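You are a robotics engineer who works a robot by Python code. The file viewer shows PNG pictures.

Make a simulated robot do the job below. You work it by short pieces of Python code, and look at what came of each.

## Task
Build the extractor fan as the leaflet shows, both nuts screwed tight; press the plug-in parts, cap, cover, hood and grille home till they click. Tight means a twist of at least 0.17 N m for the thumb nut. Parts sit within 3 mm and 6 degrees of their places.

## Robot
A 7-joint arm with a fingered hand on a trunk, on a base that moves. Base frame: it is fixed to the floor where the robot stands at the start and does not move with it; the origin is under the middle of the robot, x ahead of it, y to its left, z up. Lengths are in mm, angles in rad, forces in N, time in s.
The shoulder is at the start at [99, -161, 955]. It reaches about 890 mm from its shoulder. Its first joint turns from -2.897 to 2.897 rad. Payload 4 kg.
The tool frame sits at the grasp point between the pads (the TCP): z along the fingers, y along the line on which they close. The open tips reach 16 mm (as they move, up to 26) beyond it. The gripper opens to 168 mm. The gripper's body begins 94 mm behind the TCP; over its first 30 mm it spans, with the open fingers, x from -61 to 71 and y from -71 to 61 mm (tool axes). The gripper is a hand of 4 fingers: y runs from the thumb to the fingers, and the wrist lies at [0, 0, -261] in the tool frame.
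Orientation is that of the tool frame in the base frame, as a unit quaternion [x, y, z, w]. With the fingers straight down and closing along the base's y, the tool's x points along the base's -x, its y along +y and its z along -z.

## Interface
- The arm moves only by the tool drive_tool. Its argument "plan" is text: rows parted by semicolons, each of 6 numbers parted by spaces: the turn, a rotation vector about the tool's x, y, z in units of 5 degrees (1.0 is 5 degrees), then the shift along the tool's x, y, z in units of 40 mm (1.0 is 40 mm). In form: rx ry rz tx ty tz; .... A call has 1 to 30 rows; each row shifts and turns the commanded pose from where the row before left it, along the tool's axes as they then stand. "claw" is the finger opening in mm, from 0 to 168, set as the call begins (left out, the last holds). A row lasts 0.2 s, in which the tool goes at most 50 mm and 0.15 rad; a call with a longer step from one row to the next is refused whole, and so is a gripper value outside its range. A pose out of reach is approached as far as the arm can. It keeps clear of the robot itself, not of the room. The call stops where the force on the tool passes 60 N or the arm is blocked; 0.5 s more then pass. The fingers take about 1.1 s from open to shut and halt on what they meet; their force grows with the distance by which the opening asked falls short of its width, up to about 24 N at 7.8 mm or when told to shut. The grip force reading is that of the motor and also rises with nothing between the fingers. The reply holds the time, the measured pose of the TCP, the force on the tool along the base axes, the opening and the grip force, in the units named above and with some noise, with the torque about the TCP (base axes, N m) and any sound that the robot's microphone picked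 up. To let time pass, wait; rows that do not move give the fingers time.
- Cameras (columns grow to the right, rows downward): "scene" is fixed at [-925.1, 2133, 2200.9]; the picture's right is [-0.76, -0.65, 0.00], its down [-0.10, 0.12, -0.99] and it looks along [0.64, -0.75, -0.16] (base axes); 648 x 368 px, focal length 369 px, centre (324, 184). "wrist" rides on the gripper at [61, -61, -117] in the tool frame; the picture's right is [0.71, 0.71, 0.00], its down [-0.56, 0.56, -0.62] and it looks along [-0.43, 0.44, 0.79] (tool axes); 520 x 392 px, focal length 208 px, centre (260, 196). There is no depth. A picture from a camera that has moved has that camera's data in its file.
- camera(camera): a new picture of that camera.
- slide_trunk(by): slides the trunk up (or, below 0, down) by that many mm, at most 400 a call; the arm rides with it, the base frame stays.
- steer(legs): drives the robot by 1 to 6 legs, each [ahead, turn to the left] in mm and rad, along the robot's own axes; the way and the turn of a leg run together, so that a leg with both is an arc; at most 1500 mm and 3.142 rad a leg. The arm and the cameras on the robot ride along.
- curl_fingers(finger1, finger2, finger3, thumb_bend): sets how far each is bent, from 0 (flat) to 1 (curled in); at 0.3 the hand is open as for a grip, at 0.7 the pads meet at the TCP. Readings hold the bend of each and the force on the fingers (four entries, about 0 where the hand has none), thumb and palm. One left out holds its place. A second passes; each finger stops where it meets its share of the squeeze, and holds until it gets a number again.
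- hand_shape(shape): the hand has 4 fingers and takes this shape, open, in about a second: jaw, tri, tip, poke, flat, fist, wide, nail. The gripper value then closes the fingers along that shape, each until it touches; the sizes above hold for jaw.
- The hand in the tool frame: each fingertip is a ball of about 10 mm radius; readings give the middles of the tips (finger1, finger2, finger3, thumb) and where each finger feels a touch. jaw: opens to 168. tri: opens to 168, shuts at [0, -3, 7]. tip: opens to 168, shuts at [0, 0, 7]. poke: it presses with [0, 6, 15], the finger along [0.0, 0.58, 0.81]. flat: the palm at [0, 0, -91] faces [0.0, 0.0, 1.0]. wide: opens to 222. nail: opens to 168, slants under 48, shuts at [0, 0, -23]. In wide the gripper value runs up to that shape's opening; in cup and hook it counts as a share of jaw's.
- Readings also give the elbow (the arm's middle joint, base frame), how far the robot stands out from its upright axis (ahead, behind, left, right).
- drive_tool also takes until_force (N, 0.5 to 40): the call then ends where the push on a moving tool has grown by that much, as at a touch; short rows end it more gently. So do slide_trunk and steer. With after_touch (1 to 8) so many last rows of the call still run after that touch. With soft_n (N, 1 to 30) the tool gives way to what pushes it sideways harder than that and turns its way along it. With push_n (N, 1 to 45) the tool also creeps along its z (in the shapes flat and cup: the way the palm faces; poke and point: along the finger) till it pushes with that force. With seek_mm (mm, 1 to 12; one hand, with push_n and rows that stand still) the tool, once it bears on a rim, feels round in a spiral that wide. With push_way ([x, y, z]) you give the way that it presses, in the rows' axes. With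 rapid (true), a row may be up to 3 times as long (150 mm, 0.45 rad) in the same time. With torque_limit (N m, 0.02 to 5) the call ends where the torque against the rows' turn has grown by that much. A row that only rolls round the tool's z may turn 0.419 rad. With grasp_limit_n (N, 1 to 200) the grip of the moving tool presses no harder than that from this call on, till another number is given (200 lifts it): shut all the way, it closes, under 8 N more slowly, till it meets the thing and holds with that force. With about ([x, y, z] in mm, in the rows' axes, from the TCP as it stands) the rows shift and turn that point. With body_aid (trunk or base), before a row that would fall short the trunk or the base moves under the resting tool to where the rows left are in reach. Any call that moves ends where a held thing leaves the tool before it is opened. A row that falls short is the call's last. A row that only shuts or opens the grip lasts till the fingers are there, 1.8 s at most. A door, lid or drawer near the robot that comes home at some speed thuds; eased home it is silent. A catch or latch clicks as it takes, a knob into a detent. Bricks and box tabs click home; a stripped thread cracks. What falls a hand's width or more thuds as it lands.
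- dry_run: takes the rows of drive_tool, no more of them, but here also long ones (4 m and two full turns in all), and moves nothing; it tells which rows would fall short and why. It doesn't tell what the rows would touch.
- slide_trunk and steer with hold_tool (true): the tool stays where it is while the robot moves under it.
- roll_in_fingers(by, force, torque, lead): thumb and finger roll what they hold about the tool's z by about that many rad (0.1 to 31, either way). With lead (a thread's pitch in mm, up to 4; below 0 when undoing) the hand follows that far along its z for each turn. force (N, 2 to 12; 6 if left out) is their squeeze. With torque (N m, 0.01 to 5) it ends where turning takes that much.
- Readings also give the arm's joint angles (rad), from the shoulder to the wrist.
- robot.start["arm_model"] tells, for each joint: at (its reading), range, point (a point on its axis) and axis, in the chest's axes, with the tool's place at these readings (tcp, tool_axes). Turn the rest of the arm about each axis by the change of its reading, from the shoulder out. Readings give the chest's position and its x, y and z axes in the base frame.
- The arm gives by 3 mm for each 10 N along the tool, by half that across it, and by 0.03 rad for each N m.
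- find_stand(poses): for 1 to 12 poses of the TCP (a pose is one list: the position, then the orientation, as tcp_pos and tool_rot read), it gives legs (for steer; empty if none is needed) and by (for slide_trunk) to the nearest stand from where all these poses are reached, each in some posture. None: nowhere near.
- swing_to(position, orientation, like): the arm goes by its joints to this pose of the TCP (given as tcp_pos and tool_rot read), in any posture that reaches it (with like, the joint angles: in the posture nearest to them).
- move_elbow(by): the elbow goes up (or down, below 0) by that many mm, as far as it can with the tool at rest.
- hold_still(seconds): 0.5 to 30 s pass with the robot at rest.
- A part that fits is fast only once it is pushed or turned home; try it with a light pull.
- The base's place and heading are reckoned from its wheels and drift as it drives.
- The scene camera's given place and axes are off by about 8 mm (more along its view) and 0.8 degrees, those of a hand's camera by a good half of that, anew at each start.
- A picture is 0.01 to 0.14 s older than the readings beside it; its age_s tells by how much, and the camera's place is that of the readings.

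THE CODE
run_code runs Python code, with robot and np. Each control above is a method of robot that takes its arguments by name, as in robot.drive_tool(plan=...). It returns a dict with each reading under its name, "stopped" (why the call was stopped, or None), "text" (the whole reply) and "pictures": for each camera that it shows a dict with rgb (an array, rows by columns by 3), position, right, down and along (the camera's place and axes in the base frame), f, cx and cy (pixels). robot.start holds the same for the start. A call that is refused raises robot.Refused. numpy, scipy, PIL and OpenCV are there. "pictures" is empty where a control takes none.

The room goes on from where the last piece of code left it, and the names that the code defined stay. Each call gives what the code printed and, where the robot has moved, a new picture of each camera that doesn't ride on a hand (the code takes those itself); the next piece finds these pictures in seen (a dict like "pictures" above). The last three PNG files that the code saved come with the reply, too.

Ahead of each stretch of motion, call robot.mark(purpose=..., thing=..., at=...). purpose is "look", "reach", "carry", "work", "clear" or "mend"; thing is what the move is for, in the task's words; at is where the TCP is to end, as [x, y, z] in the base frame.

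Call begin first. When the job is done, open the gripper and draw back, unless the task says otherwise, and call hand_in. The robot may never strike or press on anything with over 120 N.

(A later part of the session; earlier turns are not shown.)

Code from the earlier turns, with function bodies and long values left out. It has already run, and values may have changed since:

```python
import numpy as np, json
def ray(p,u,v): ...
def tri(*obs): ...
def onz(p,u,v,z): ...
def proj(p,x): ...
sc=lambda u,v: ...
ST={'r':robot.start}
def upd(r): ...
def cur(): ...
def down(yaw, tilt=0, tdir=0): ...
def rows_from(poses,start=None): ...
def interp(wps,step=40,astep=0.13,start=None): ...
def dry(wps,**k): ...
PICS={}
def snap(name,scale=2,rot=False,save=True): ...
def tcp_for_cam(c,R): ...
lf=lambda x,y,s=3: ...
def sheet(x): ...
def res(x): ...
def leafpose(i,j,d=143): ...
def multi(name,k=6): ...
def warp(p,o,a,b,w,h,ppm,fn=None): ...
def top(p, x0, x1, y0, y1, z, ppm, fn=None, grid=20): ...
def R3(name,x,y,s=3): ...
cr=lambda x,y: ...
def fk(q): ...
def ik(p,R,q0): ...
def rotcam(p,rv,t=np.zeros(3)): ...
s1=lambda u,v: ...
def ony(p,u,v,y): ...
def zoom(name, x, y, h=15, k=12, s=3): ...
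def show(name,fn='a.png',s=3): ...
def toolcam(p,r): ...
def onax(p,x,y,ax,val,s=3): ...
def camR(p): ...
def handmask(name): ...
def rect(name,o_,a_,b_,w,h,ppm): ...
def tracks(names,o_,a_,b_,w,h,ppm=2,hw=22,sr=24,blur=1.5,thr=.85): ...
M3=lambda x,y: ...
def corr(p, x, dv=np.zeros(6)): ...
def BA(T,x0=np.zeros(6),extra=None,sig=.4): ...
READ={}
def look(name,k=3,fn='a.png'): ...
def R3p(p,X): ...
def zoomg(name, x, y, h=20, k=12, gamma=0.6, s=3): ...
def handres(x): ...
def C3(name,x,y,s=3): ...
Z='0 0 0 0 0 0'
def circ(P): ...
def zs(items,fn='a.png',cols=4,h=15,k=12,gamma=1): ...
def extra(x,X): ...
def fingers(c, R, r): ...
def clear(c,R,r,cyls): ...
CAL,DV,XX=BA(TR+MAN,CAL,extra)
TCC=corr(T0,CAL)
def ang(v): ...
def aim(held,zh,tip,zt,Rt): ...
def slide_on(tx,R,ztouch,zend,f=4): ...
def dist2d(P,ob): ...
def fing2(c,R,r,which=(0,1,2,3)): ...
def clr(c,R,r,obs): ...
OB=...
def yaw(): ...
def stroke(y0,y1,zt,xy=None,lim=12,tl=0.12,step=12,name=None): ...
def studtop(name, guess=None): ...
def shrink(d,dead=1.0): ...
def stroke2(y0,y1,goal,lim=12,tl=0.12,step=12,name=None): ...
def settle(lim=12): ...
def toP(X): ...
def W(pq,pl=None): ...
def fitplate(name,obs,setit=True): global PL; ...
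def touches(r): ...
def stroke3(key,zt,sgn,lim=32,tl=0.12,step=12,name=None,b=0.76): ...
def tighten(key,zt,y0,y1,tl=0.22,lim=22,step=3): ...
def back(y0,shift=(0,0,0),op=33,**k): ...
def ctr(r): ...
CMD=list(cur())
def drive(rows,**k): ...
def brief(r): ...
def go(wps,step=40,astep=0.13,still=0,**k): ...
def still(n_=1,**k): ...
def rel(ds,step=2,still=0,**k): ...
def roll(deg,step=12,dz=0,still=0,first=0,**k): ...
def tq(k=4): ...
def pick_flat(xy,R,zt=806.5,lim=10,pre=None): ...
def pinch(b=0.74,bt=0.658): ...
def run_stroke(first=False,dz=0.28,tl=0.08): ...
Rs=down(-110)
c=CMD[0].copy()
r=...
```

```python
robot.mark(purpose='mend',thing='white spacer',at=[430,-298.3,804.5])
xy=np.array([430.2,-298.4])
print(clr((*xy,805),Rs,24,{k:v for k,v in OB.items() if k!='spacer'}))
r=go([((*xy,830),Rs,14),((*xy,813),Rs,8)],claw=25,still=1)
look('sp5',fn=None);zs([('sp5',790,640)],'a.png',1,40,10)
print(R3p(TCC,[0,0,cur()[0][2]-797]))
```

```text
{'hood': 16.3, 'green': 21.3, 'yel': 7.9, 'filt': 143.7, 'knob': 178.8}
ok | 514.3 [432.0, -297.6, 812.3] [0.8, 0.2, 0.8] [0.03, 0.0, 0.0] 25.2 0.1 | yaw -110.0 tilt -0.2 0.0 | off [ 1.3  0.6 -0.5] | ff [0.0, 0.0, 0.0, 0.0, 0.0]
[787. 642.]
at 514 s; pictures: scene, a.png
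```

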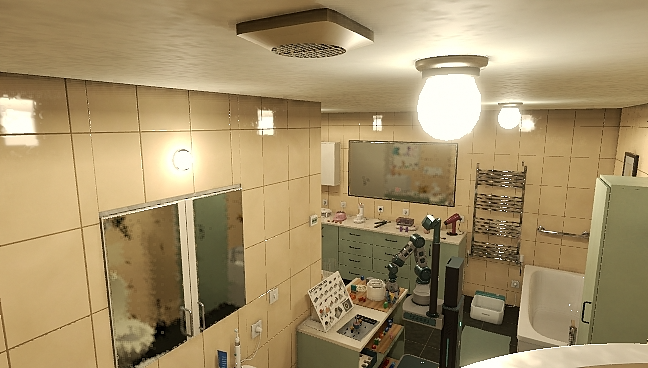

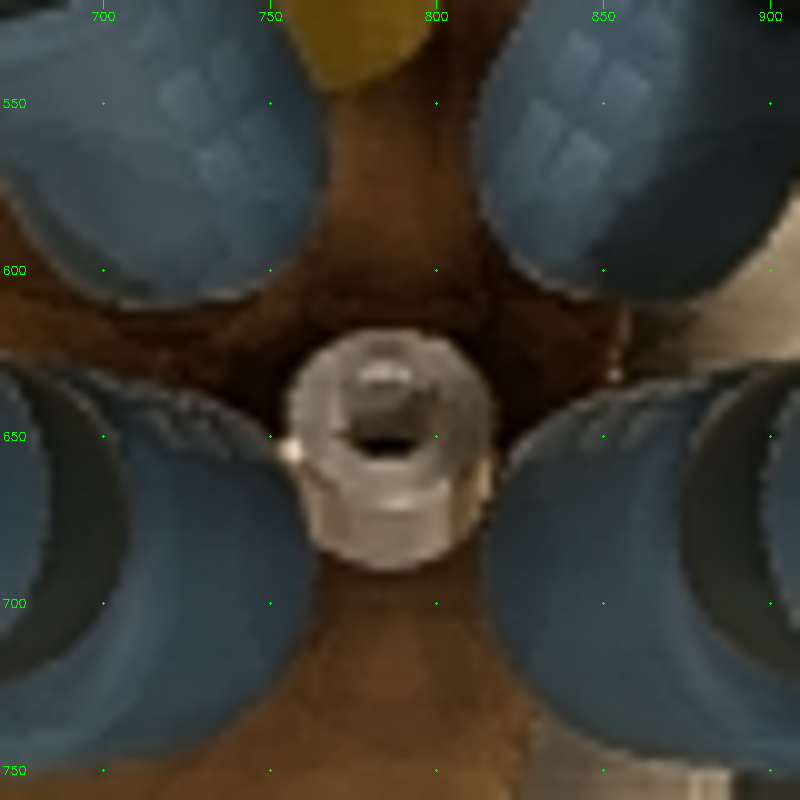

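```python
r=still(6,claw=20,push_n=12);print(r['fingertips'])
r=still(4,claw=0,grasp_limit_n=7,push_n=12);print(r['fingertips'])
```

```text
ok | 515.9 [431.4, -298.1, 803.0] [-1.5, -0.4, 12.8] [0.04, 0.11, -0.05] 22.3 5.5 | yaw -110.0 tilt 0.0 0.0 | off [0. 0. 0.] | ff [2.4, 2.4, 3.4, 7.0, 0.0]
     mean force: [-0.39, -0.62, 7.18] | touch: [[6.8, -0.1, 6.5], [-0.1, 6.4, 6.3], [-7.9, 0.0, 5.8], [1.7, -12.7, 12.8]]
[[15.2, -1.0, 3.8], [0.1, 13.7, 3.4], [-14.9, -0.3, 4.7], [0.4, -15.9, 5.3]]
ok | 516.9 [431.5, -298.2, 803.0] [-1.8, 0.6, 12.0] [0.02, 0.1, -0.03] 21.9 7.0 | yaw -110.0 tilt 0.0 0.0 | off [0. 0. 0.] | ff [4.3, 4.1, 5.0, 7.0, 0.1]
     mean force: [-1.41, -0.01, 12.31] | touch: [[7.3, -0.6, 5.3], [0.0, 5.7, 6.3], [-7.5, 0.0, 5.9], [0.8, -12.4, 10.2]]
[[14.3, -0.7, 4.5], [-0.4, 13.2, 4.4], [-14.9, -0.3, 4.7], [0.3, -15.5, 3.7]]
at 517 s; pictures: scene
```

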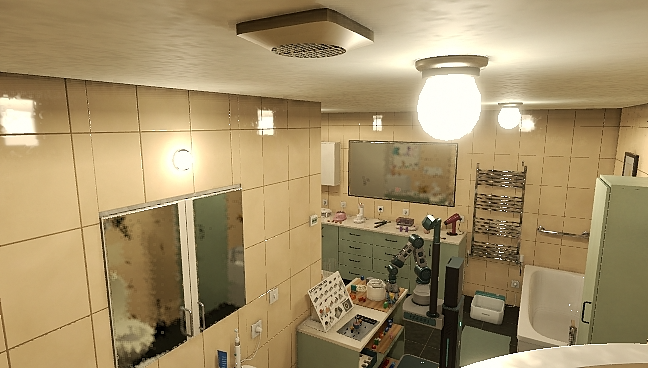

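```python
r=rel([(0,0,8,2)],grasp_limit_n=3.5,still=1);print(r['fingertips'])
def gz(r): 
    t=[x for x in r['touch'] if x];return round(np.mean([x[2] for x in t]),2),round(np.mean([np.hypot(x[0],x[1]) for x in t]),2),len(t),round(np.mean([x[2] for x in r['fingertips']]),2)
print(gz(r))
for i in range(3):
    r=upd(robot.drive_tool(plan=Z));print(r['time_s'],r['tcp_pos'][2],r['opening'],r['finger forces'],gz(r) if 'touch' in r else None)
```

```text
ok | 518.4 [431.2, -298.5, 807.2] [-0.8, 0.3, 2.7] [-0.03, 0.01, -0.01] 13.9 1.1 | yaw -110.0 tilt 0.1 -0.1 | off [-0.3 -0.3 -3.8] | ff [0.5, 0.8, 0.7, 0.9, 0.0]
     touch: [[7.7, 0.0, 11.2], [-0.2, 7.3, 11.5], [-8.1, 0.1, 11.1], [-0.3, -8.3, 10.5]]
[[14.8, 0.4, 6.1], [-0.3, 14.1, 6.5], [-15.6, -0.4, 6.1], [0.3, -16.7, 5.8]]
(np.float64(11.08), np.float64(7.85), 4, np.float64(6.12))
519.0 807.7 12.7 [1.1, 1.9, 1.2, 0.0, 1.6, 0.0] (np.float64(10.82), np.float64(7.84), 4, np.float64(5.92))
519.6 807.7 13.1 [1.4, 2.0, 1.5, 0.1, 1.7, 0.1] (np.float64(10.07), np.float64(7.22), 4, np.float64(5.6))
519.9 807.7 13.0 [1.4, 2.3, 1.5, 0.0, 1.7, 0.0] (np.float64(9.75), np.float64(7.08), 4, np.float64(5.6))
at 520 s; pictures: scene
```

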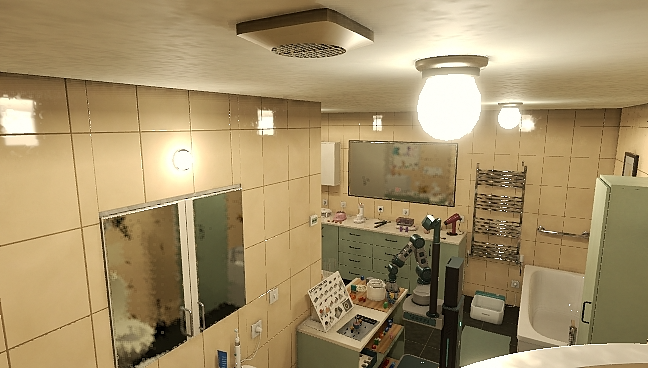

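```python
r=still(1,claw=21,grasp_limit_n=200)
r=still(6,push_n=12);print(r['fingertips'])
r=still(3,claw=10,push_n=12);print(r['fingertips'],gz(r))
r=rel([(0,0,6,1),(0,0,6,2)],still=1);print(r['fingertips'])
print(gz(r))
for i in range(3):
    r=upd(robot.drive_tool(plan=Z));print(r['time_s'],r['tcp_pos'][2],r['opening'],r['finger forces'],gz(r) if 'touch' in r else None)
```

```text
ok | 521.0 [431.2, -298.5, 807.1] [0.0, 0.6, 0.2] [0.01, 0.03, 0.0] 20.1 0.1 | yaw -110.0 tilt -0.1 -0.1 | off [-0.3 -0.3 -3.9] | ff [0.0, 0.0, 0.0, 0.1, 0.0]
     mean force: [-0.16, -0.06, 0.74]
ok | 522.7 [431.5, -299.1, 805.5] [-1.1, -0.6, 13.1] [0.03, 0.02, 0.0] 21.1 0.0 | yaw -110.0 tilt 0.1 -0.1 | off [0. 0. 0.] | ff [2.6, 3.6, 1.5, 5.1, 0.1]
     mean force: [-0.61, -1.0, 10.15] | touch: [[19.5, -0.1, 16.9], [-1.8, 20.0, 17.3], [-20.2, -0.5, 17.0], [5.0, -19.7, 17.4]]
[[19.8, 0.0, 6.5], [-1.2, 20.2, 5.8], [-20.2, -0.7, 6.2], [-0.5, -20.4, 6.3]]
ok | 523.8 [431.3, -298.7, 805.8] [-0.6, -1.4, 10.4] [0.04, -0.06, -0.01] 14.2 4.9 | yaw -110.0 tilt 0.1 -0.1 | off [0. 0. 0.] | ff [10.4, 10.4, 10.4, 10.2, 0.0]
     mean force: [-1.06, -1.23, 11.77] | touch: [[6.8, -0.1, 9.2], [0.5, 7.6, 9.2], [-8.0, 0.2, 8.7], [0.0, -7.7, 8.1]]
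[[13.7, -0.1, 4.2], [-0.4, 14.2, 4.9], [-14.4, -0.2, 6.3], [0.2, -12.7, 4.6]] (np.float64(8.8), np.float64(7.53), 4, np.float64(5.0))
stopped in row 10: the held thing left the tool | 526.2 [429.7, -299.1, 812.3] [-0.2, 0.4, -0.2] [0.0, -0.01, 0.0] 13.0 10.4 | yaw -110.0 tilt -0.1 -0.1 | off [0. 0. 0.] | ff [0.0, 0.1, 0.0, 0.1, 0.0]
[[10.2, 0.0, 3.6], [0.6, 10.4, 4.0], [-10.7, 0.2, 3.7], [-0.6, -11.6, 3.8]]
Traceback (most recent call last):
  File "code130", line 5, in <module>
    print(gz(r))
          ~~^^^
  File "code129", line 3, in gz
    t=[x for x in r['touch'] if x];return round(np.mean([x[2] for x in t]),2),round(np.mean([np.hypot(x[0],x[1]) for x in t]),2),len(t),round(np.mean([x[2] for x in r['fingertips']]),2)
                  ~^^^^^^^^^
KeyError: 'touch'
at 526 s; pictures: scene
```

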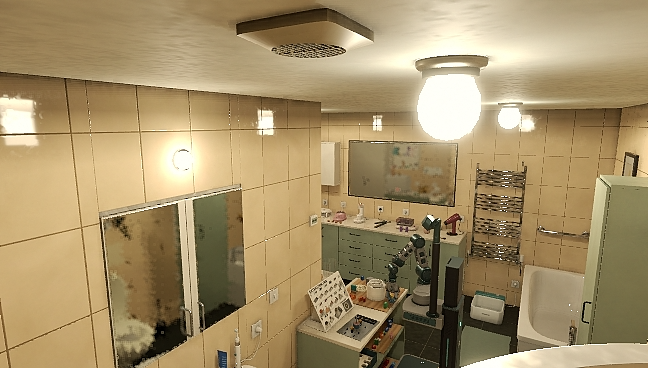

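```python
r=still(2,claw=25)
look('sp6',fn=None);zs([('sp6',790,640)],'a.png',1,40,10)
print(R3p(TCC,[0,0,cur()[0][2]-797]))
```

```text
ok | 527.1 [429.7, -299.1, 812.2] [0.1, 0.1, 0.1] [-0.01, 0.02, 0.01] 25.2 0.1 | yaw -110.0 tilt -0.1 -0.1 | off [ 0.   0.  -0.1] | ff [0.0, 0.0, 0.0, 0.2, 0.0]
     mean force: [0.2, 0.11, -0.05]
[787. 642.]
at 527 s; pictures: scene, a.png
```

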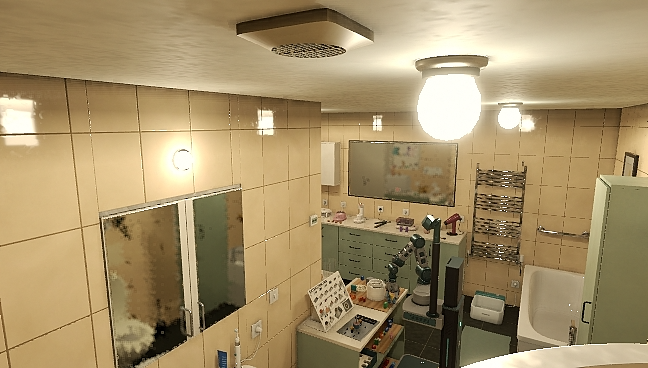

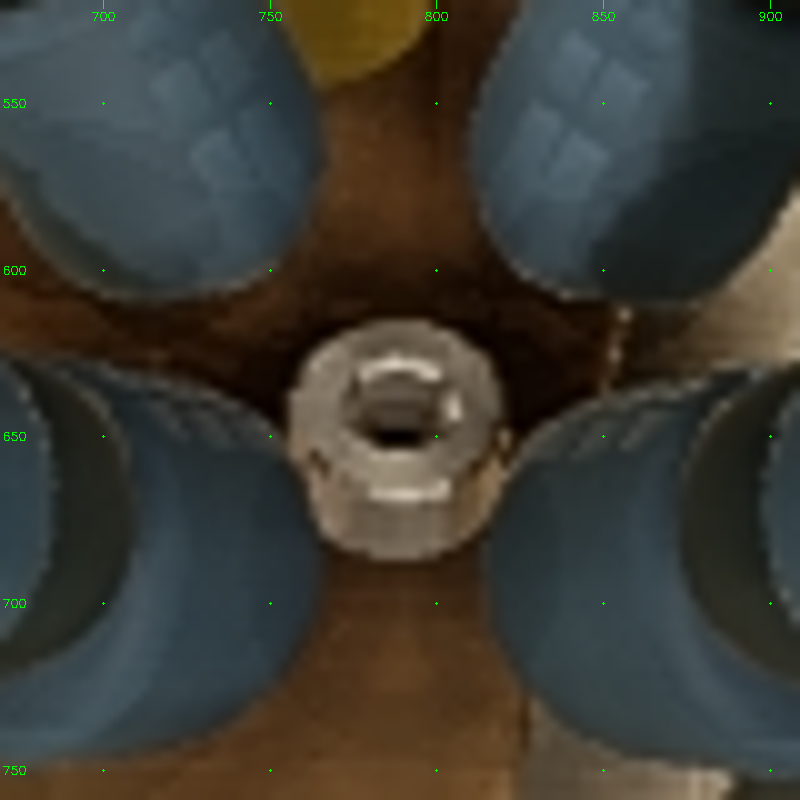

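```python
r=still(6,claw=21,push_n=7,grasp_limit_n=3.5);print(r['fingertips'])
r=still(8,claw=0,push_n=8);print(r['fingertips'],gz(r))
```

```text
ok | 528.7 [429.3, -298.1, 804.2] [-2.3, 0.4, 6.3] [0.02, 0.08, 0.03] 23.7 3.7 | yaw -109.8 tilt 0.1 0.1 | off [0. 0. 0.] | ff [0.5, 0.4, 0.6, 5.3, 0.0]
     mean force: [-0.36, -0.15, 2.15] | touch: [[7.3, 0.2, 5.6], [0.7, 9.9, 9.0], [-8.9, 0.6, 7.1], [4.4, -17.0, 15.1]]
[[16.1, 0.7, 4.2], [0.4, 16.0, 3.8], [-15.6, 0.5, 4.0], [0.5, -17.4, 5.3]]
ok | 530.5 [429.4, -298.1, 804.2] [-3.2, 0.3, 8.8] [0.06, 0.12, -0.02] 23.6 3.7 | yaw -109.8 tilt 0.3 0.0 | off [0. 0. 0.] | ff [0.5, 0.9, 1.1, 7.3, 0.0]
     mean force: [-1.69, 0.69, 7.96] | touch: [[7.7, 0.4, 6.2], [-0.1, 12.5, 13.4], [-11.2, 1.2, 9.6], [3.0, -16.5, 15.6]]
[[16.1, 0.7, 4.2], [0.4, 16.0, 3.8], [-15.6, 0.5, 4.0], [0.5, -17.4, 5.3]] (np.float64(11.2), np.float64(12.06), 4, np.float64(4.32))
at 531 s; pictures: scene
```

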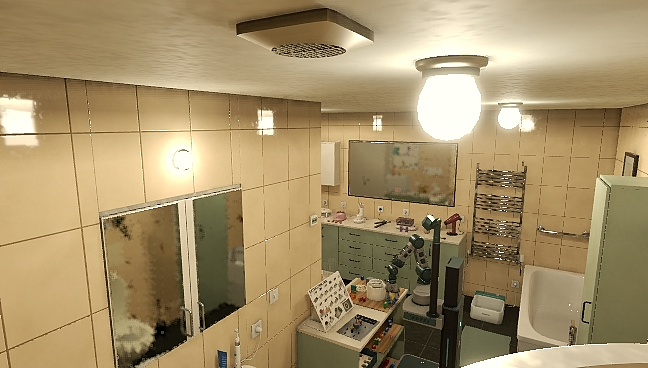

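```python
r=still(5,push_n=4);print(r['fingertips'],gz(r))
r=still(5,push_n=2);print(r['fingertips'],gz(r))
```

```text
ok | 531.7 [429.8, -298.4, 804.5] [-1.6, 0.5, 3.2] [0.09, 0.06, -0.01] 23.7 4.1 | yaw -109.8 tilt 0.0 0.2 | off [0. 0. 0.] | ff [0.5, 0.2, 0.5, 3.6, 0.0]
     mean force: [-1.33, 1.2, 4.9] | touch: [[5.7, -0.1, 6.7], -, [-7.5, 0.1, 6.2], [2.3, -17.2, 16.1]]
[[16.1, 0.7, 4.2], [0.4, 16.0, 3.8], [-15.6, 0.5, 4.0], [0.5, -17.4, 5.3]] (np.float64(9.67), np.float64(10.18), 3, np.float64(4.32))
ok | 532.9 [429.6, -298.3, 804.5] [-0.9, 0.5, 3.6] [0.06, 0.04, -0.03] 23.1 3.2 | yaw -109.8 tilt 0.0 0.2 | off [0. 0. 0.] | ff [0.4, 0.1, 0.5, 2.6, 0.0]
     mean force: [-0.55, 0.08, 2.65] | touch: [[7.0, -0.2, 7.2], -, [-8.2, -0.4, 6.6], [2.9, -17.3, 15.0]]
[[16.1, 0.7, 4.2], [0.4, 16.0, 3.8], [-15.6, 0.5, 4.0], [0.5, -17.4, 5.3]] (np.float64(9.6), np.float64(10.92), 3, np.float64(4.32))
at 533 s; pictures: scene
```

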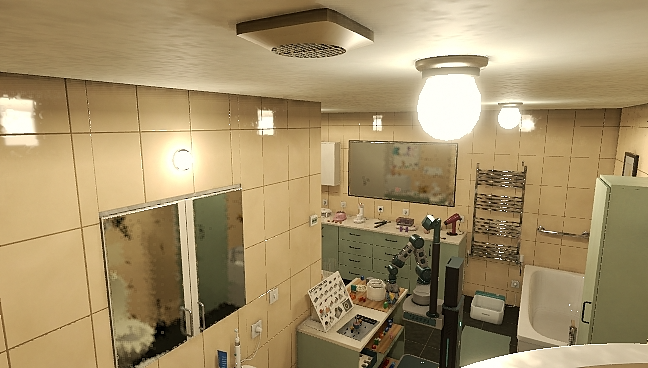

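```python
r=rel([(0,0,3,0.75),(0,0,3,1.5)],still=1);print(r['fingertips'])
def gp(r): print(r['time_s'],r['tcp_pos'][2],r['opening'],r['grip_force'],r['finger forces'],r.get('touch'),[t[2] for t in r['fingertips']],r['wrist_force'][2])
for i in range(3):
    r=upd(robot.drive_tool(plan=Z));gp(r)
```

```text
ok | 534.4 [430.7, -298.5, 808.6] [0.1, 0.2, 0.3] [-0.02, 0.0, 0.01] 22.9 3.8 | yaw -109.8 tilt 0.0 0.0 | off [ 1.1 -0.2 -1.9] | ff [0.4, 0.2, 0.4, 0.0, 0.1]
     touch: [[6.7, 0.2, 7.2], -, [-7.5, -0.9, 7.1], -]
[[16.1, 0.7, 4.2], [0.4, 16.0, 3.8], [-16.9, 0.3, 5.0], [0.5, -17.4, 5.3]]
534.7 808.6 22.9 2.9 [0.4, 0.2, 0.4, 0.0, 0.0, 0.0] [[7.2, -0.6, 6.2], None, [-7.7, 0.1, 7.6], None] [4.2, 3.8, 5.0, 5.3] -0.1
535.0 808.6 22.9 3.4 [0.4, 0.3, 0.4, 0.0, 0.1, 0.0] [[6.9, -0.2, 7.5], None, [-8.2, 0.4, 6.9], None] [4.2, 3.8, 5.0, 5.3] 0.6
535.3 808.6 22.9 3.2 [0.4, 0.1, 0.4, 0.0, 0.0, 0.0] [[7.3, 0.4, 7.6], None, [-7.6, -0.1, 7.3], None] [4.2, 3.8, 5.0, 5.3] 0.4
at 535 s; pictures: scene
```

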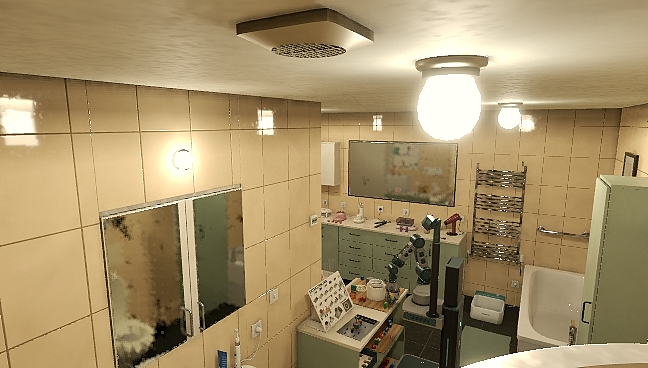

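```python
look('sp7',fn=None);zs([('sp7',790,630)],'a.png',1,30,12)
for i in range(4):
    r=upd(robot.drive_tool(plan=Z));gp(r)
print(R3p(TCC,[0,0,7]))
```

```text
535.6 808.6 22.9 3.4 [0.4, 0.2, 0.4, 0.0, 0.1, 0.1] [[6.4, 0.2, 7.2], None, [-8.4, 0.3, 6.9], None] [4.2, 3.8, 5.0, 5.3] -0.2
535.9 808.6 22.9 3.1 [0.4, 0.3, 0.4, 0.1, 0.0, 0.0] [[7.0, 0.8, 7.2], None, [-7.9, 0.2, 7.9], None] [4.2, 3.8, 5.0, 5.3] 0.1
536.2 808.6 22.9 3.4 [0.4, 0.1, 0.4, 0.0, 0.0, 0.0] [[6.7, 0.4, 6.6], None, [-7.9, 0.0, 7.2], None] [4.2, 3.8, 5.0, 5.3] -0.6
536.5 808.6 22.9 3.2 [0.3, 0.1, 0.5, 0.0, 0.0, 0.1] [[6.8, -0.2, 7.1], None, [-7.9, 0.5, 6.9], None] [4.2, 3.8, 5.0, 5.3] 0.0
[787. 623.]
at 537 s; pictures: scene, a.png
```

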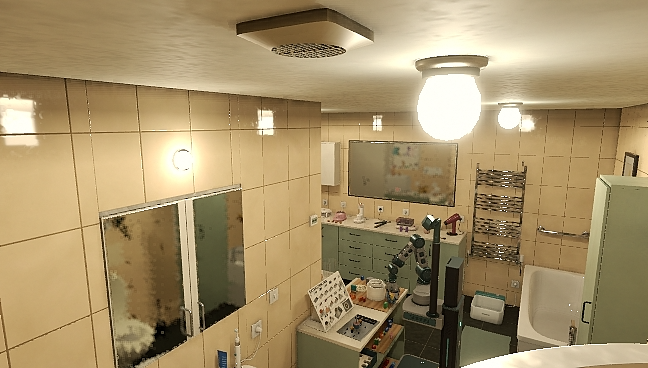

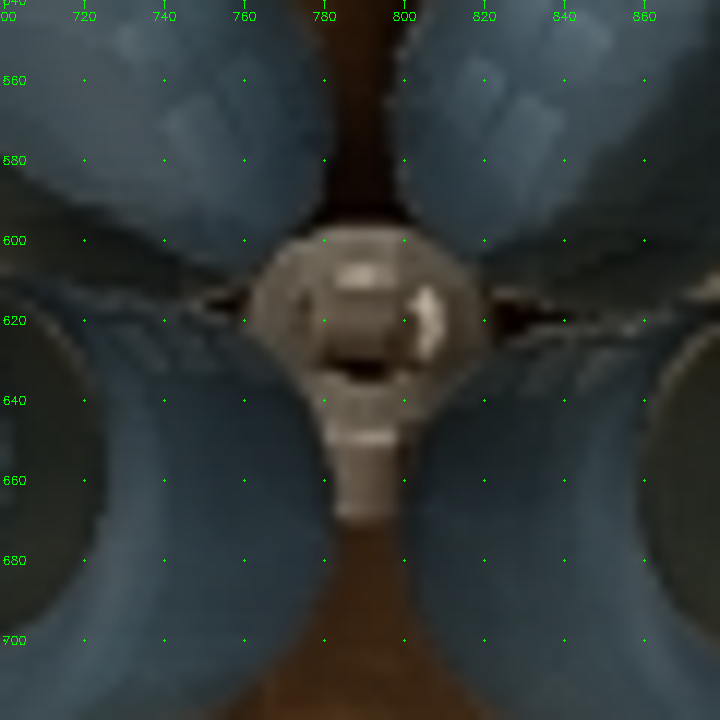

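```python
robot.mark(purpose='carry',thing='white spacer',at=[425.7,180.8,850])
c=CMD[0].copy()
r=go([((c[0],c[1],822),Rs,6),((c[0],c[1],850),Rs,14),((c[0]+2,c[1]+15,866),Rs,20),((440,-245,872),Rs,20),((455,-100,885),Rs,30),((450,70,912),Rs,35),((436,145,914),Rs,26),((432,166,910),Rs,11)],still=1)
look('sp8');print(R3p(corr(PICS['sp8'],CAL),np.r_[W((0.1,35.6))[:2],881]))
```

```text
stopped in row 14: the held thing left the tool | 539.6 [452.7, -129.7, 882.6] [0.1, 0.1, -0.3] [-0.01, 0.02, 0.02] 22.9 3.7 | yaw -110.0 tilt -0.2 0.3 | off [0. 0. 0.] | ff [0.5, 0.1, 0.5, 0.1, 0.1]
     touch: [[6.6, 0.6, 7.4], -, [-8.4, -0.7, 7.3], -]
[ 2780. -3781.]
at 540 s; pictures: scene, a.png
```

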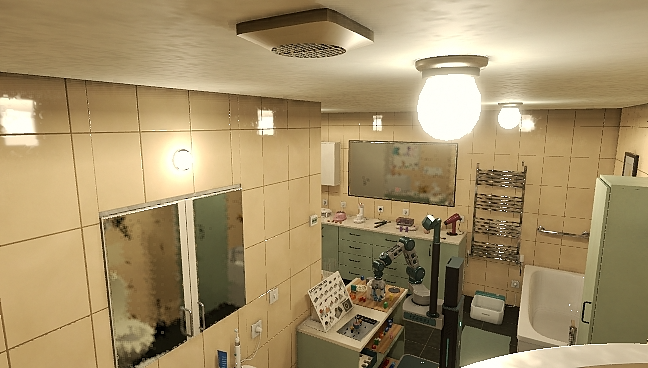

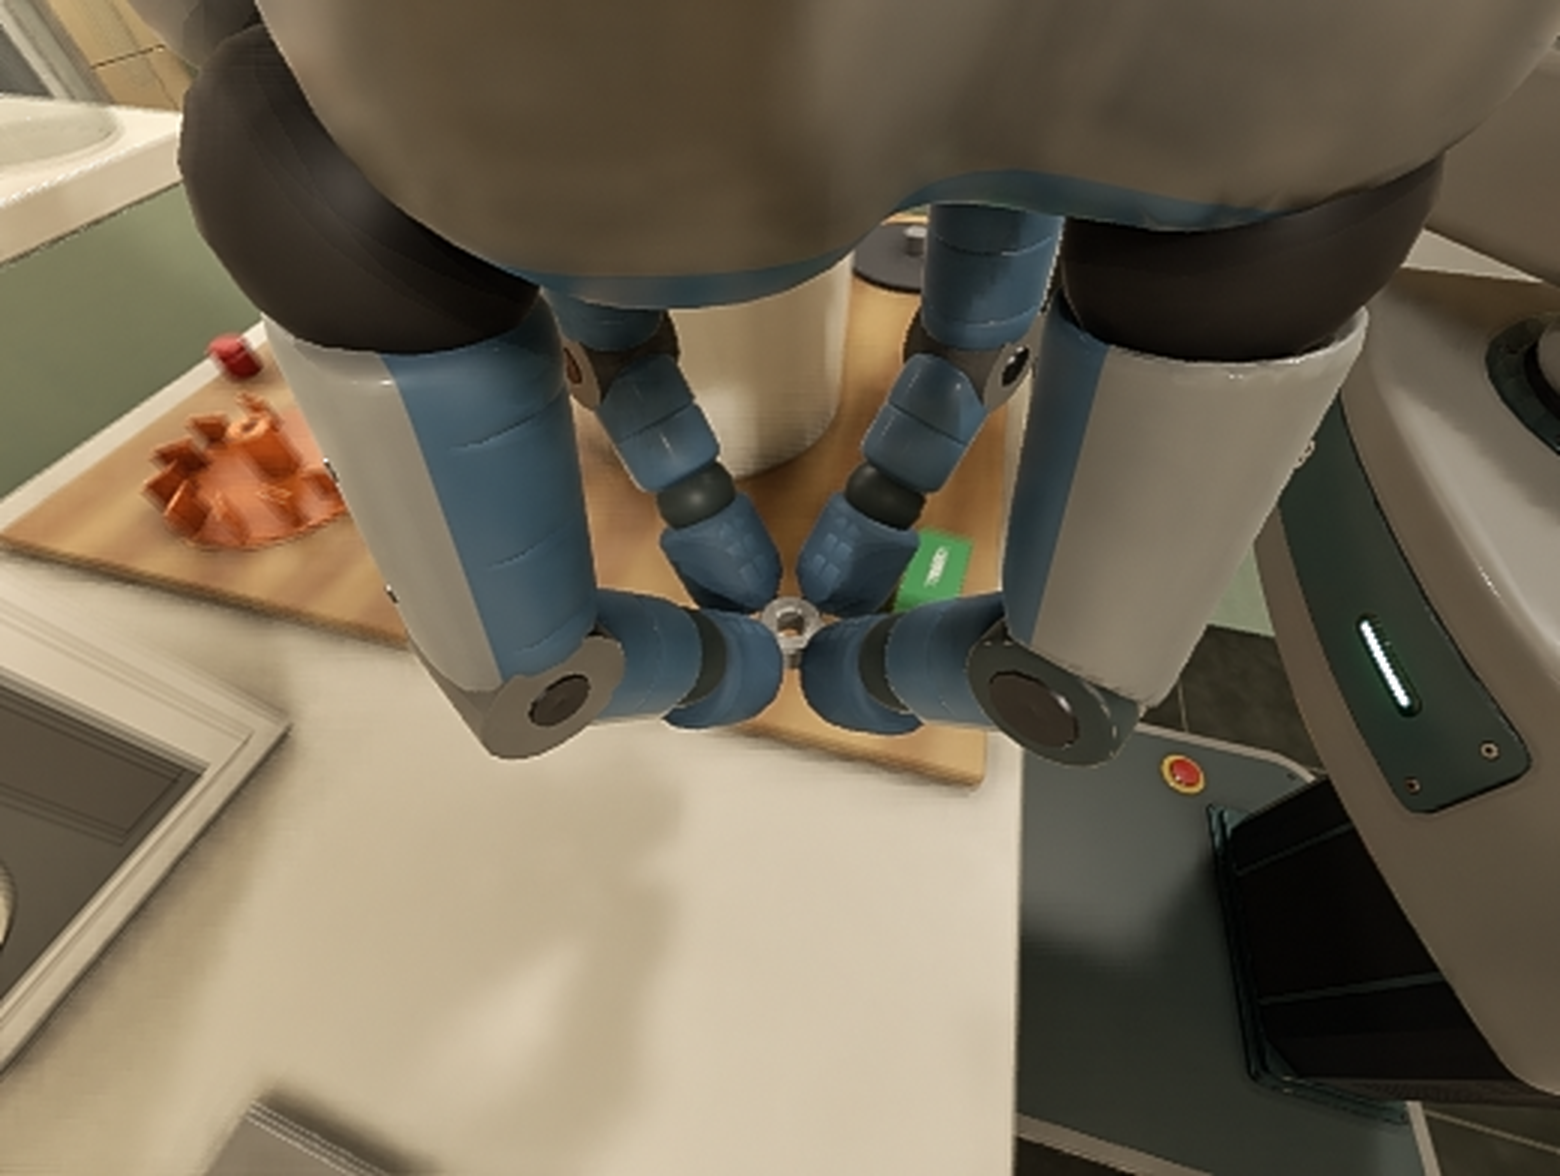

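```python
wps=[((454,-110,885),Rs,12),((454,-60,892),Rs,25),((450,70,912),Rs,34),((436,145,914),Rs,26),((432,166,910),Rs,11)]
r=go(wps,still=1)
look('sp8');print(R3p(corr(PICS['sp8'],CAL),np.r_[W((0.1,35.6))[:2],881]))
```

```text
ok | 545.3 [433.5, 166.8, 909.1] [-0.6, 0.3, -0.3] [0.0, 0.01, -0.03] 22.9 3.5 | yaw -110.0 tilt -0.0 -0.2 | off [ 1.1  0.6 -0.6] | ff [0.3, 0.0, 0.2, 0.0, 0.0]
     touch: [[6.9, -0.1, 8.2], -, [-7.6, 0.5, 7.8], -]
[787. 721.]
at 546 s; pictures: scene, a.png
```

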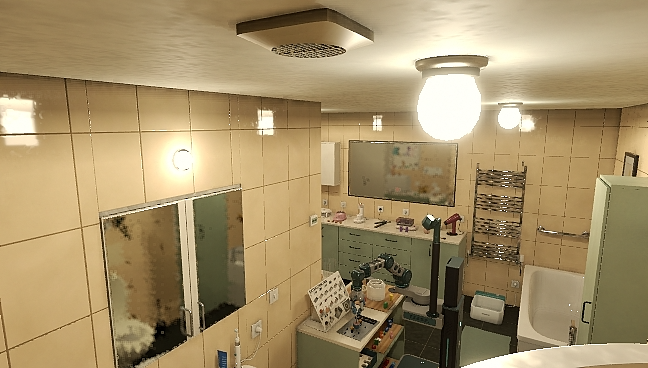

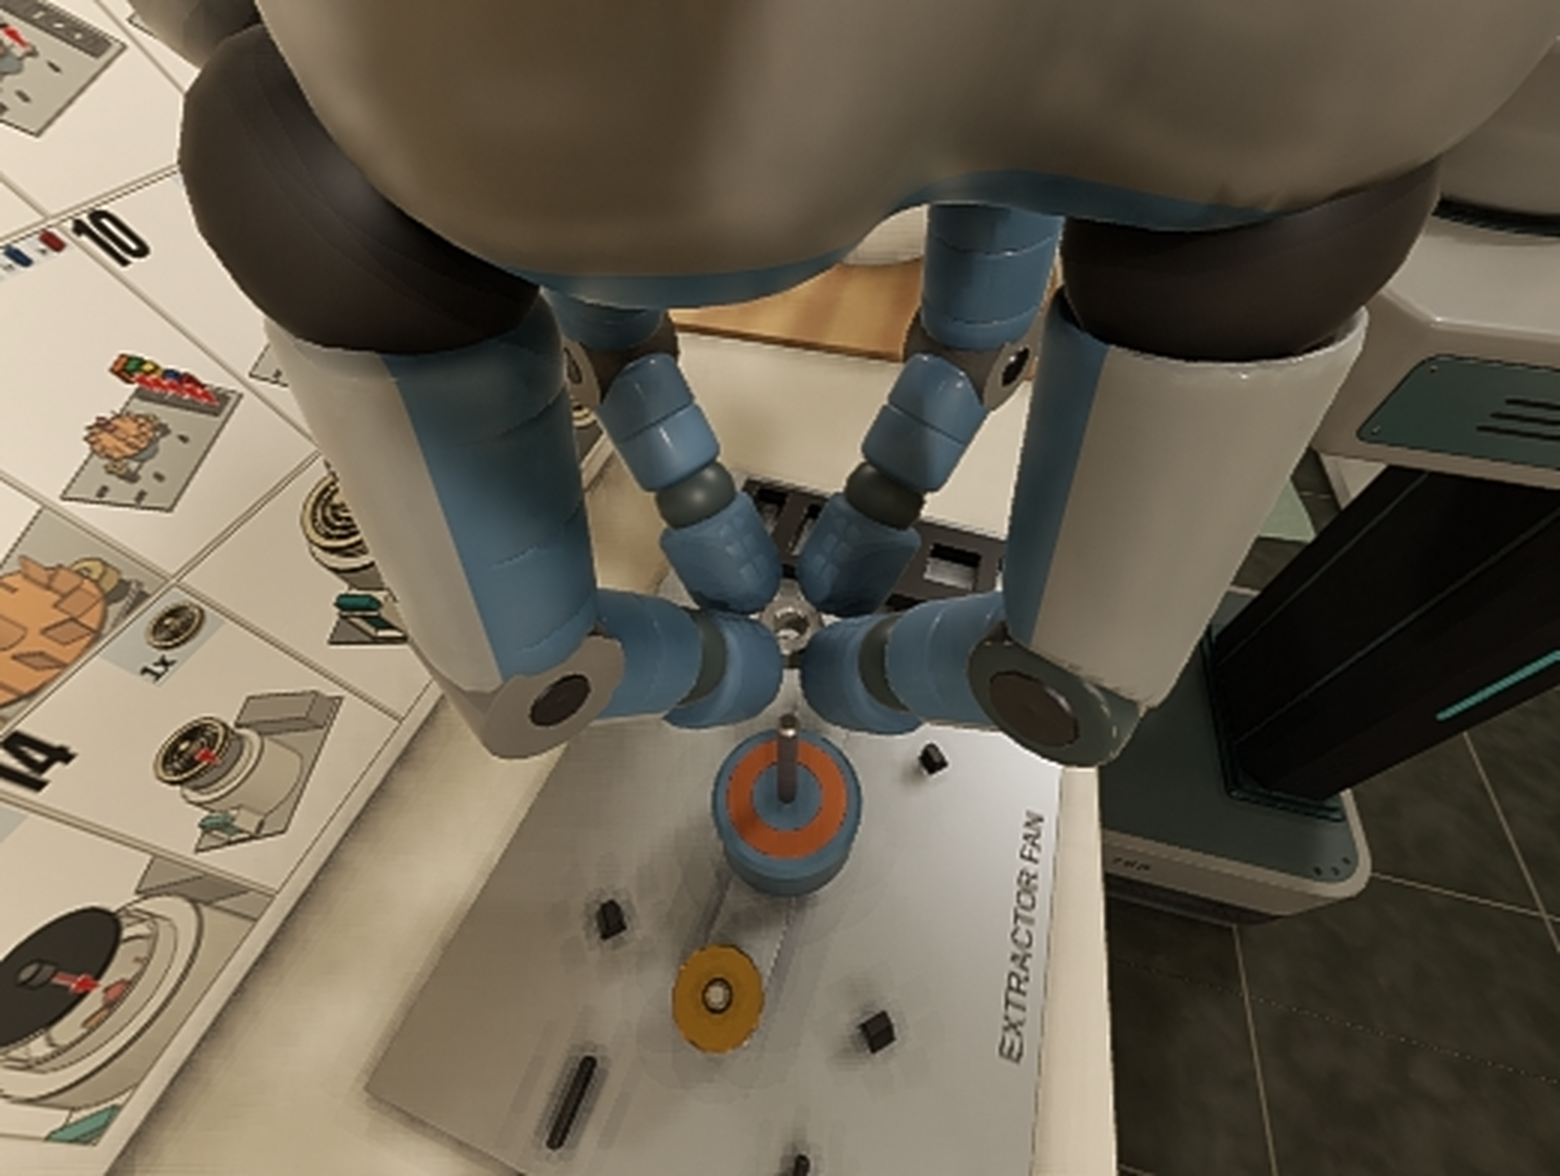

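```python
zs([('sp8',790,630),('sp8',790,725)],'a.png',2,15,20)
tx=aim((791,625),8.0,(789.5,720.5),881,Rs)
```

```text
held [-0.7 -0.5  8. ] target in base [426.5 180.1 881. ] tcp goal [427.2 180.6]
at 546 s; pictures: a.png
```

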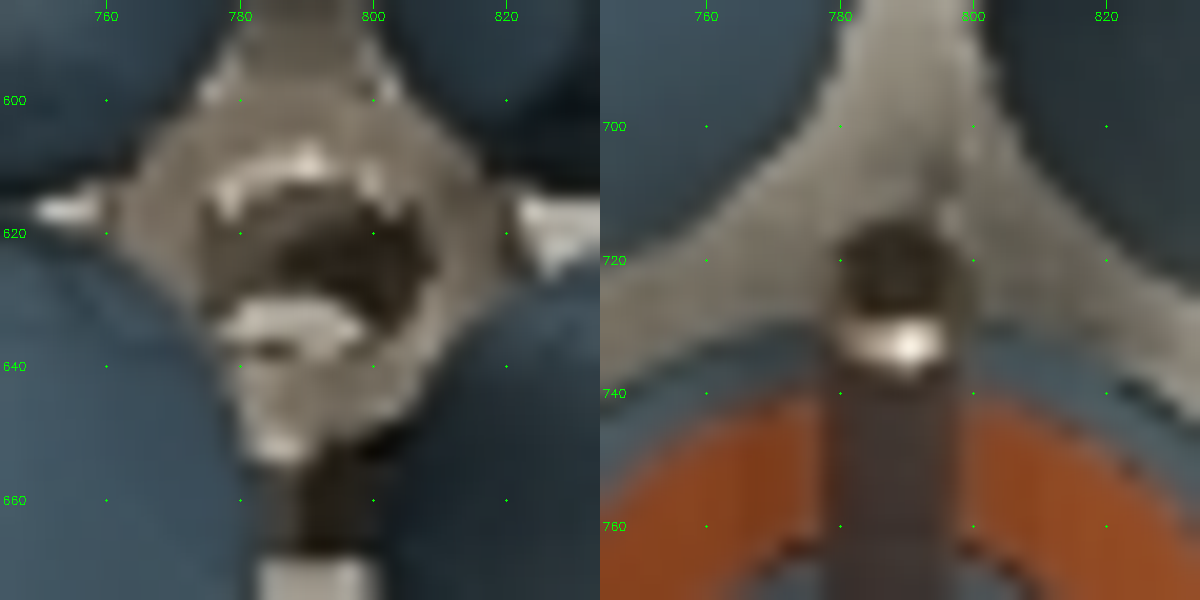

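```python
tx=aim((791,624),8.0,(788.5,721.5),881,Rs)
c,R=cur();base0=c+R.apply(onax(TCC,788,794,2,c[2]-832));print('shaft base',base0)
d=tx-c[:2]
r=rel([(d[0],d[1],-3,8),(0,0,-3,3)],still=1)
look('sp9',fn=None);zs([('sp9',790,630),('sp8',788,795),('sp9',788,750)],'a.png',3,25,9)
```

```text
held [-0.9 -0.3  8. ] target in base [426.6 180.5 881. ] tcp goal [427.2 181.2]
shaft base [426.03428641 181.35879385 831.97176495]
ok | 548.7 [426.9, 180.3, 903.5] [-0.4, 0.5, -0.2] [0.01, 0.01, 0.02] 22.9 3.5 | yaw -110.0 tilt 0.1 -0.2 | off [ 0.7 -0.4 -0.2] | ff [0.3, 0.1, 0.3, 0.1, 0.1]
     touch: [[7.9, 0.4, 8.0], -, [-8.0, -0.3, 7.8], -]
at 549 s; pictures: scene, a.png
```

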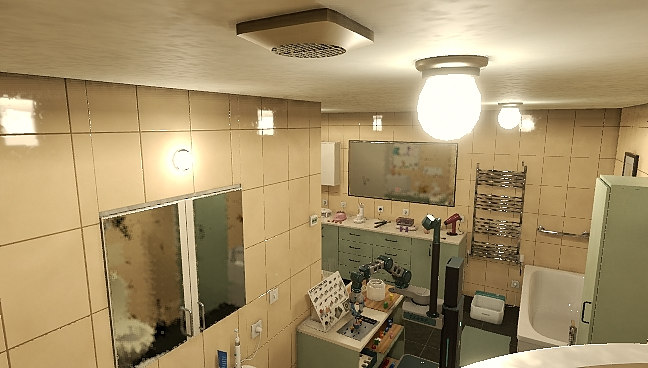

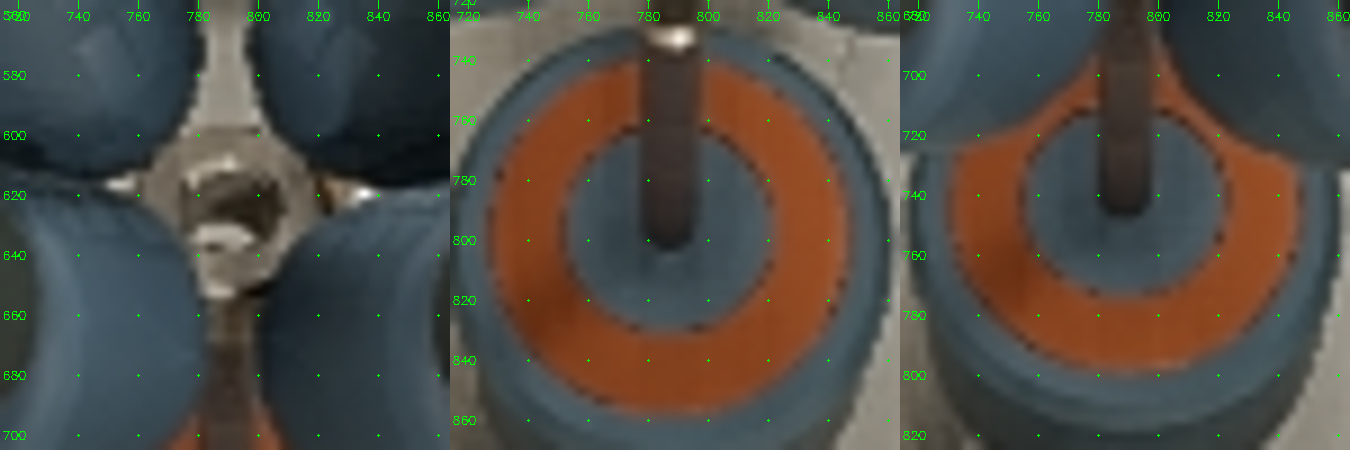

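```python
c,R=cur();b1=onax(TCC,789.3,739.5,2,c[2]-832)
c8=np.array(READ['sp8']['tcp_pos']);b0=onax(TCC,786.5,795,2,c8[2]-832);t0=onax(TCC,788.5,721.5,2,c8[2]-881)
tip=b1+(t0-b0);hb=onax(TCC,790.5,624,2,8);print('tip in tool',tip,'held',hb)
d=R.apply([*(tip-hb)[:2],0]);print(d)
if np.linalg.norm(d)>2: raise RuntimeError('off')
r=rel([(d[0],d[1],-2,2),(0,0,-12,1.5)],until_force=2.5)
look('sp10',fn=None);zs([('sp10',790,630)],'a.png',1,30,12)
```

```text
tip in tool [-1.3 -0.6 22.5] held [-0.8 -0.2  8. ]
[-0.54659357 -0.33351002 -0.00255578]
ok | 553.4 [426.3, 180.5, 888.7] [-0.6, -0.2, 0.6] [-0.06, 0.0, 0.02] 22.9 3.1 | yaw -110.0 tilt 0.1 -0.2 | off [ 0.7  0.2 -1. ] | ff [0.3, 0.0, 0.4, 0.0, 0.0]
     touch: [[7.0, -0.8, 8.7], -, [-7.8, 0.4, 7.6], -]
at 554 s; pictures: scene, a.png
```

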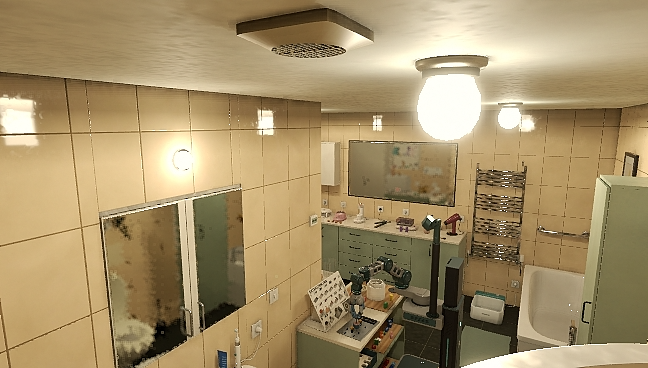

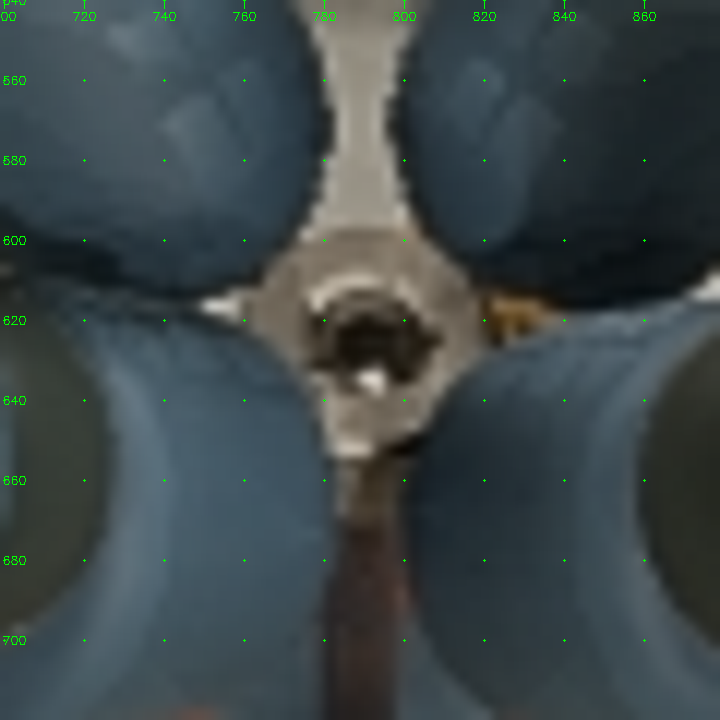

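```python
c=CMD[0].copy();bb=base0[:2]-R.apply(hb)[:2]
r=rel([(-0.3,0.5,-33,5),(0,0,-7,1.5)],until_force=2.5)
robot.mark(purpose='clear',thing='white spacer',at=[426,181,905])
r=still(1,claw=30,grasp_limit_n=14)
c=CMD[0].copy()
r=go([((c[0],c[1],865),Rs,8),((c[0],c[1],912),Rs,25)])
look('sp11')
```

```text
ok | 558.5 [426.1, 180.1, 849.9] [-0.2, -0.5, -0.1] [0.0, -0.04, 0.0] 22.8 3.4 | yaw -110.0 tilt 0.1 -0.2 | off [ 0.5 -0.5  0.1] | ff [0.1, 0.4, 0.5, 0.0, 0.0]
     touch: [-, [0.4, 7.5, 7.3], [-8.0, -0.2, 8.2], -]
ok | 559.3 [426.0, 180.3, 849.9] [0.3, -0.3, -0.6] [-0.02, -0.01, 0.0] 29.5 0.1 | yaw -110.0 tilt 0.1 -0.2 | off [ 0.4 -0.3  0.1] | ff [0.0, 0.1, 0.1, 0.0, 0.1]
     mean force: [0.04, -0.3, -0.13]
ok | 560.7 [425.6, 182.6, 911.5] [1.3, 0.1, -0.1] [-0.01, 0.0, -0.04] 29.5 0.0 | yaw -110.0 tilt 0.1 -0.2 | off [ 0.   1.4 -0.4] | ff [0.1, 0.0, 0.0, 0.0, 0.0]
at 561 s; pictures: scene, a.png
```

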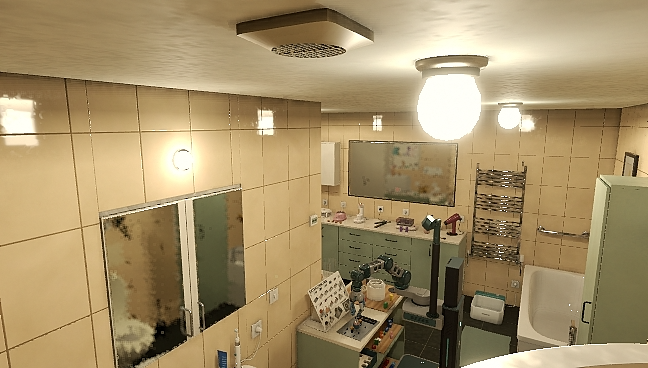

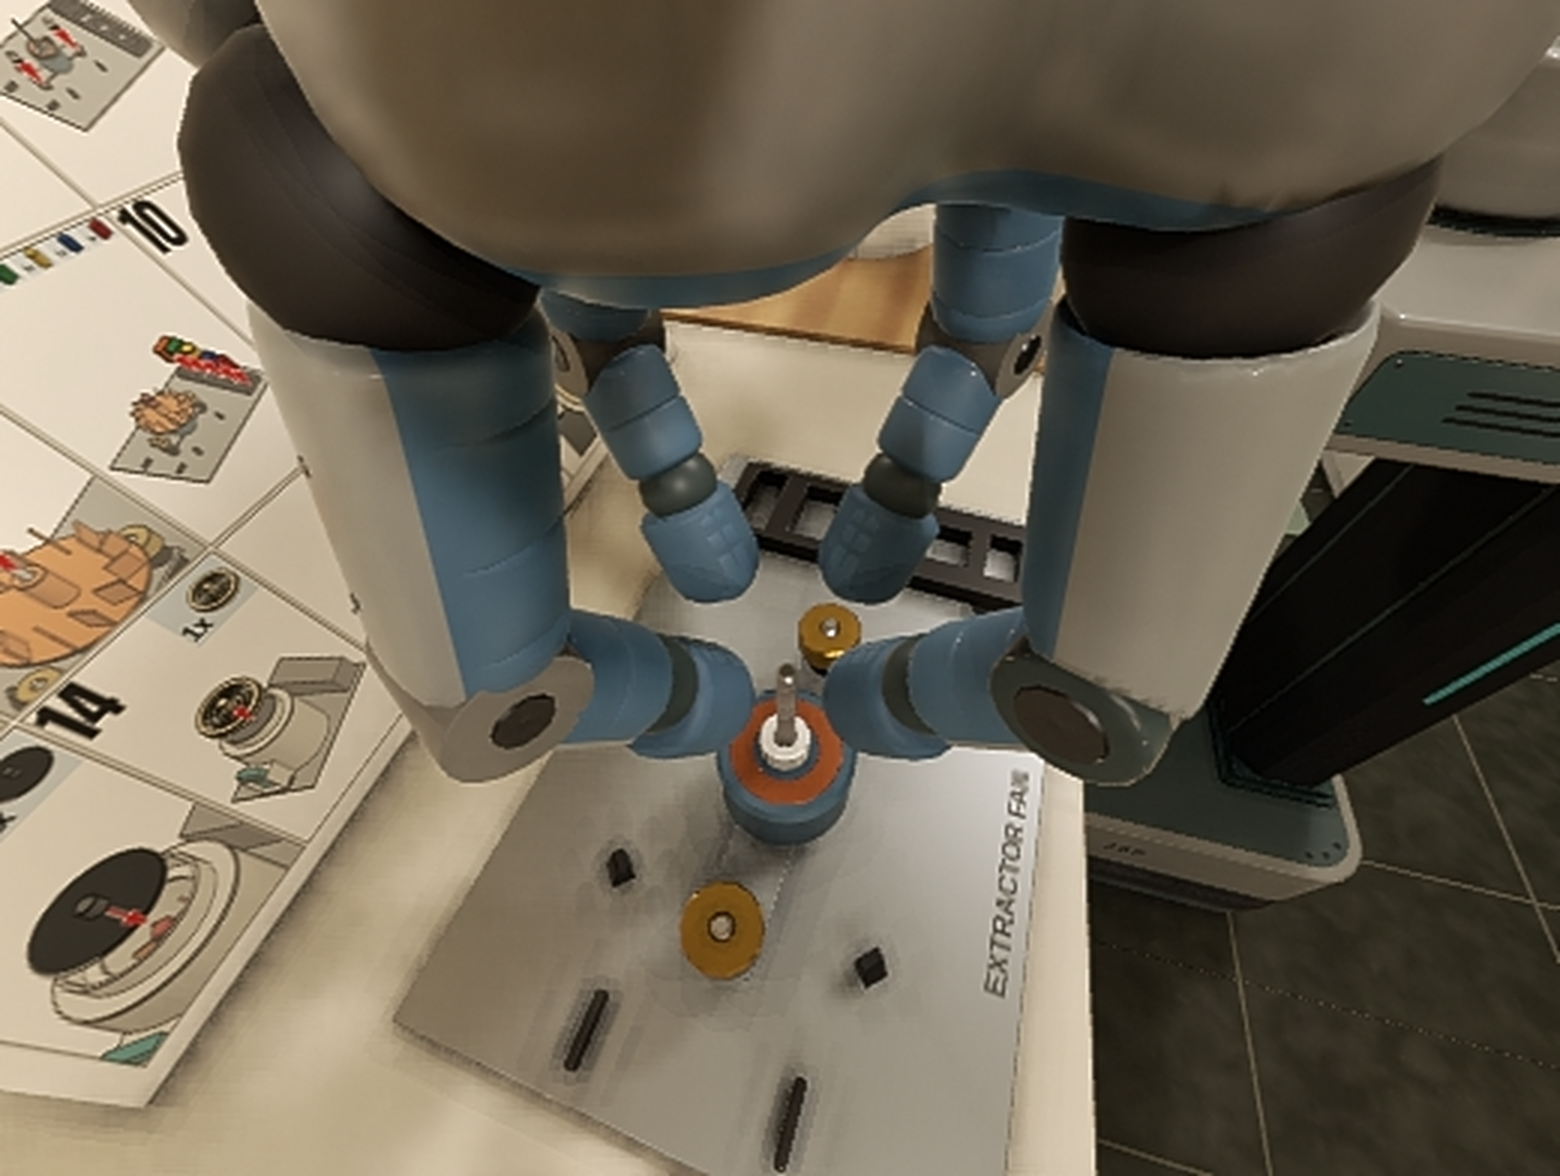

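```python
X=np.array([734,-165,805.])
for k,p in PICS.items():
    try:
        u=R3p(corr(p,CAL),X);d=np.linalg.norm(np.array(p['position'])-X)
        if 0<u[0]<1560 and 250<u[1]<1176 and (X-np.array(p['position']))@np.array(p['along'])>0 and d<520: print(k,u,round(d),np.round(p['position']))
    except Exception as e: pass
```

```text
leaf1 [1338.  868.] 498 [ 427.  101. 1093.]
plate1 [1337.  399.] 477 [ 393.   91. 1019.]
parts1 [729. 511.] 425 [ 446. -249. 1106.]
parts2 [308. 599.] 471 [ 621. -509. 1106.]
b2a [478. 257.] 508 [ 575. -607.  998.]
s1a [1166.  383.] 452 [ 382.   16. 1024.]
s1b [1379.  349.] 499 [372. 120. 999.]
s1c [1394.  311.] 495 [369. 116. 985.]
b1a [704. 269.] 464 [ 405. -427. 1002.]
m1 [931. 406.] 363 [ 445. -230. 1015.]
m2 [967. 252.] 323 [ 445. -231.  934.]
m3 [947. 377.] 354 [ 444. -227.  998.]
b3a [715. 307.] 433 [ 863. -523. 1011.]
b4a [565. 281.] 420 [ 867. -521.  982.]
n1a [1056.  302.] 415 [ 396. -326.  985.]
n2b [1388.  295.] 510 [343. 111. 981.]
n2c [1418.  263.] 505 [343. 113. 964.]
at 561 s; pictures: none, as the robot has not moved
```

```python
its=[(k,*R3p(corr(PICS[k],CAL),X)) for k in ('parts1','parts2','m1','m3','b3a','plate1')]
zs(its,'a.png',3,50,5)
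show('parts1','b.png')
```

```text
at 561 s; pictures: a.png, b.png
```

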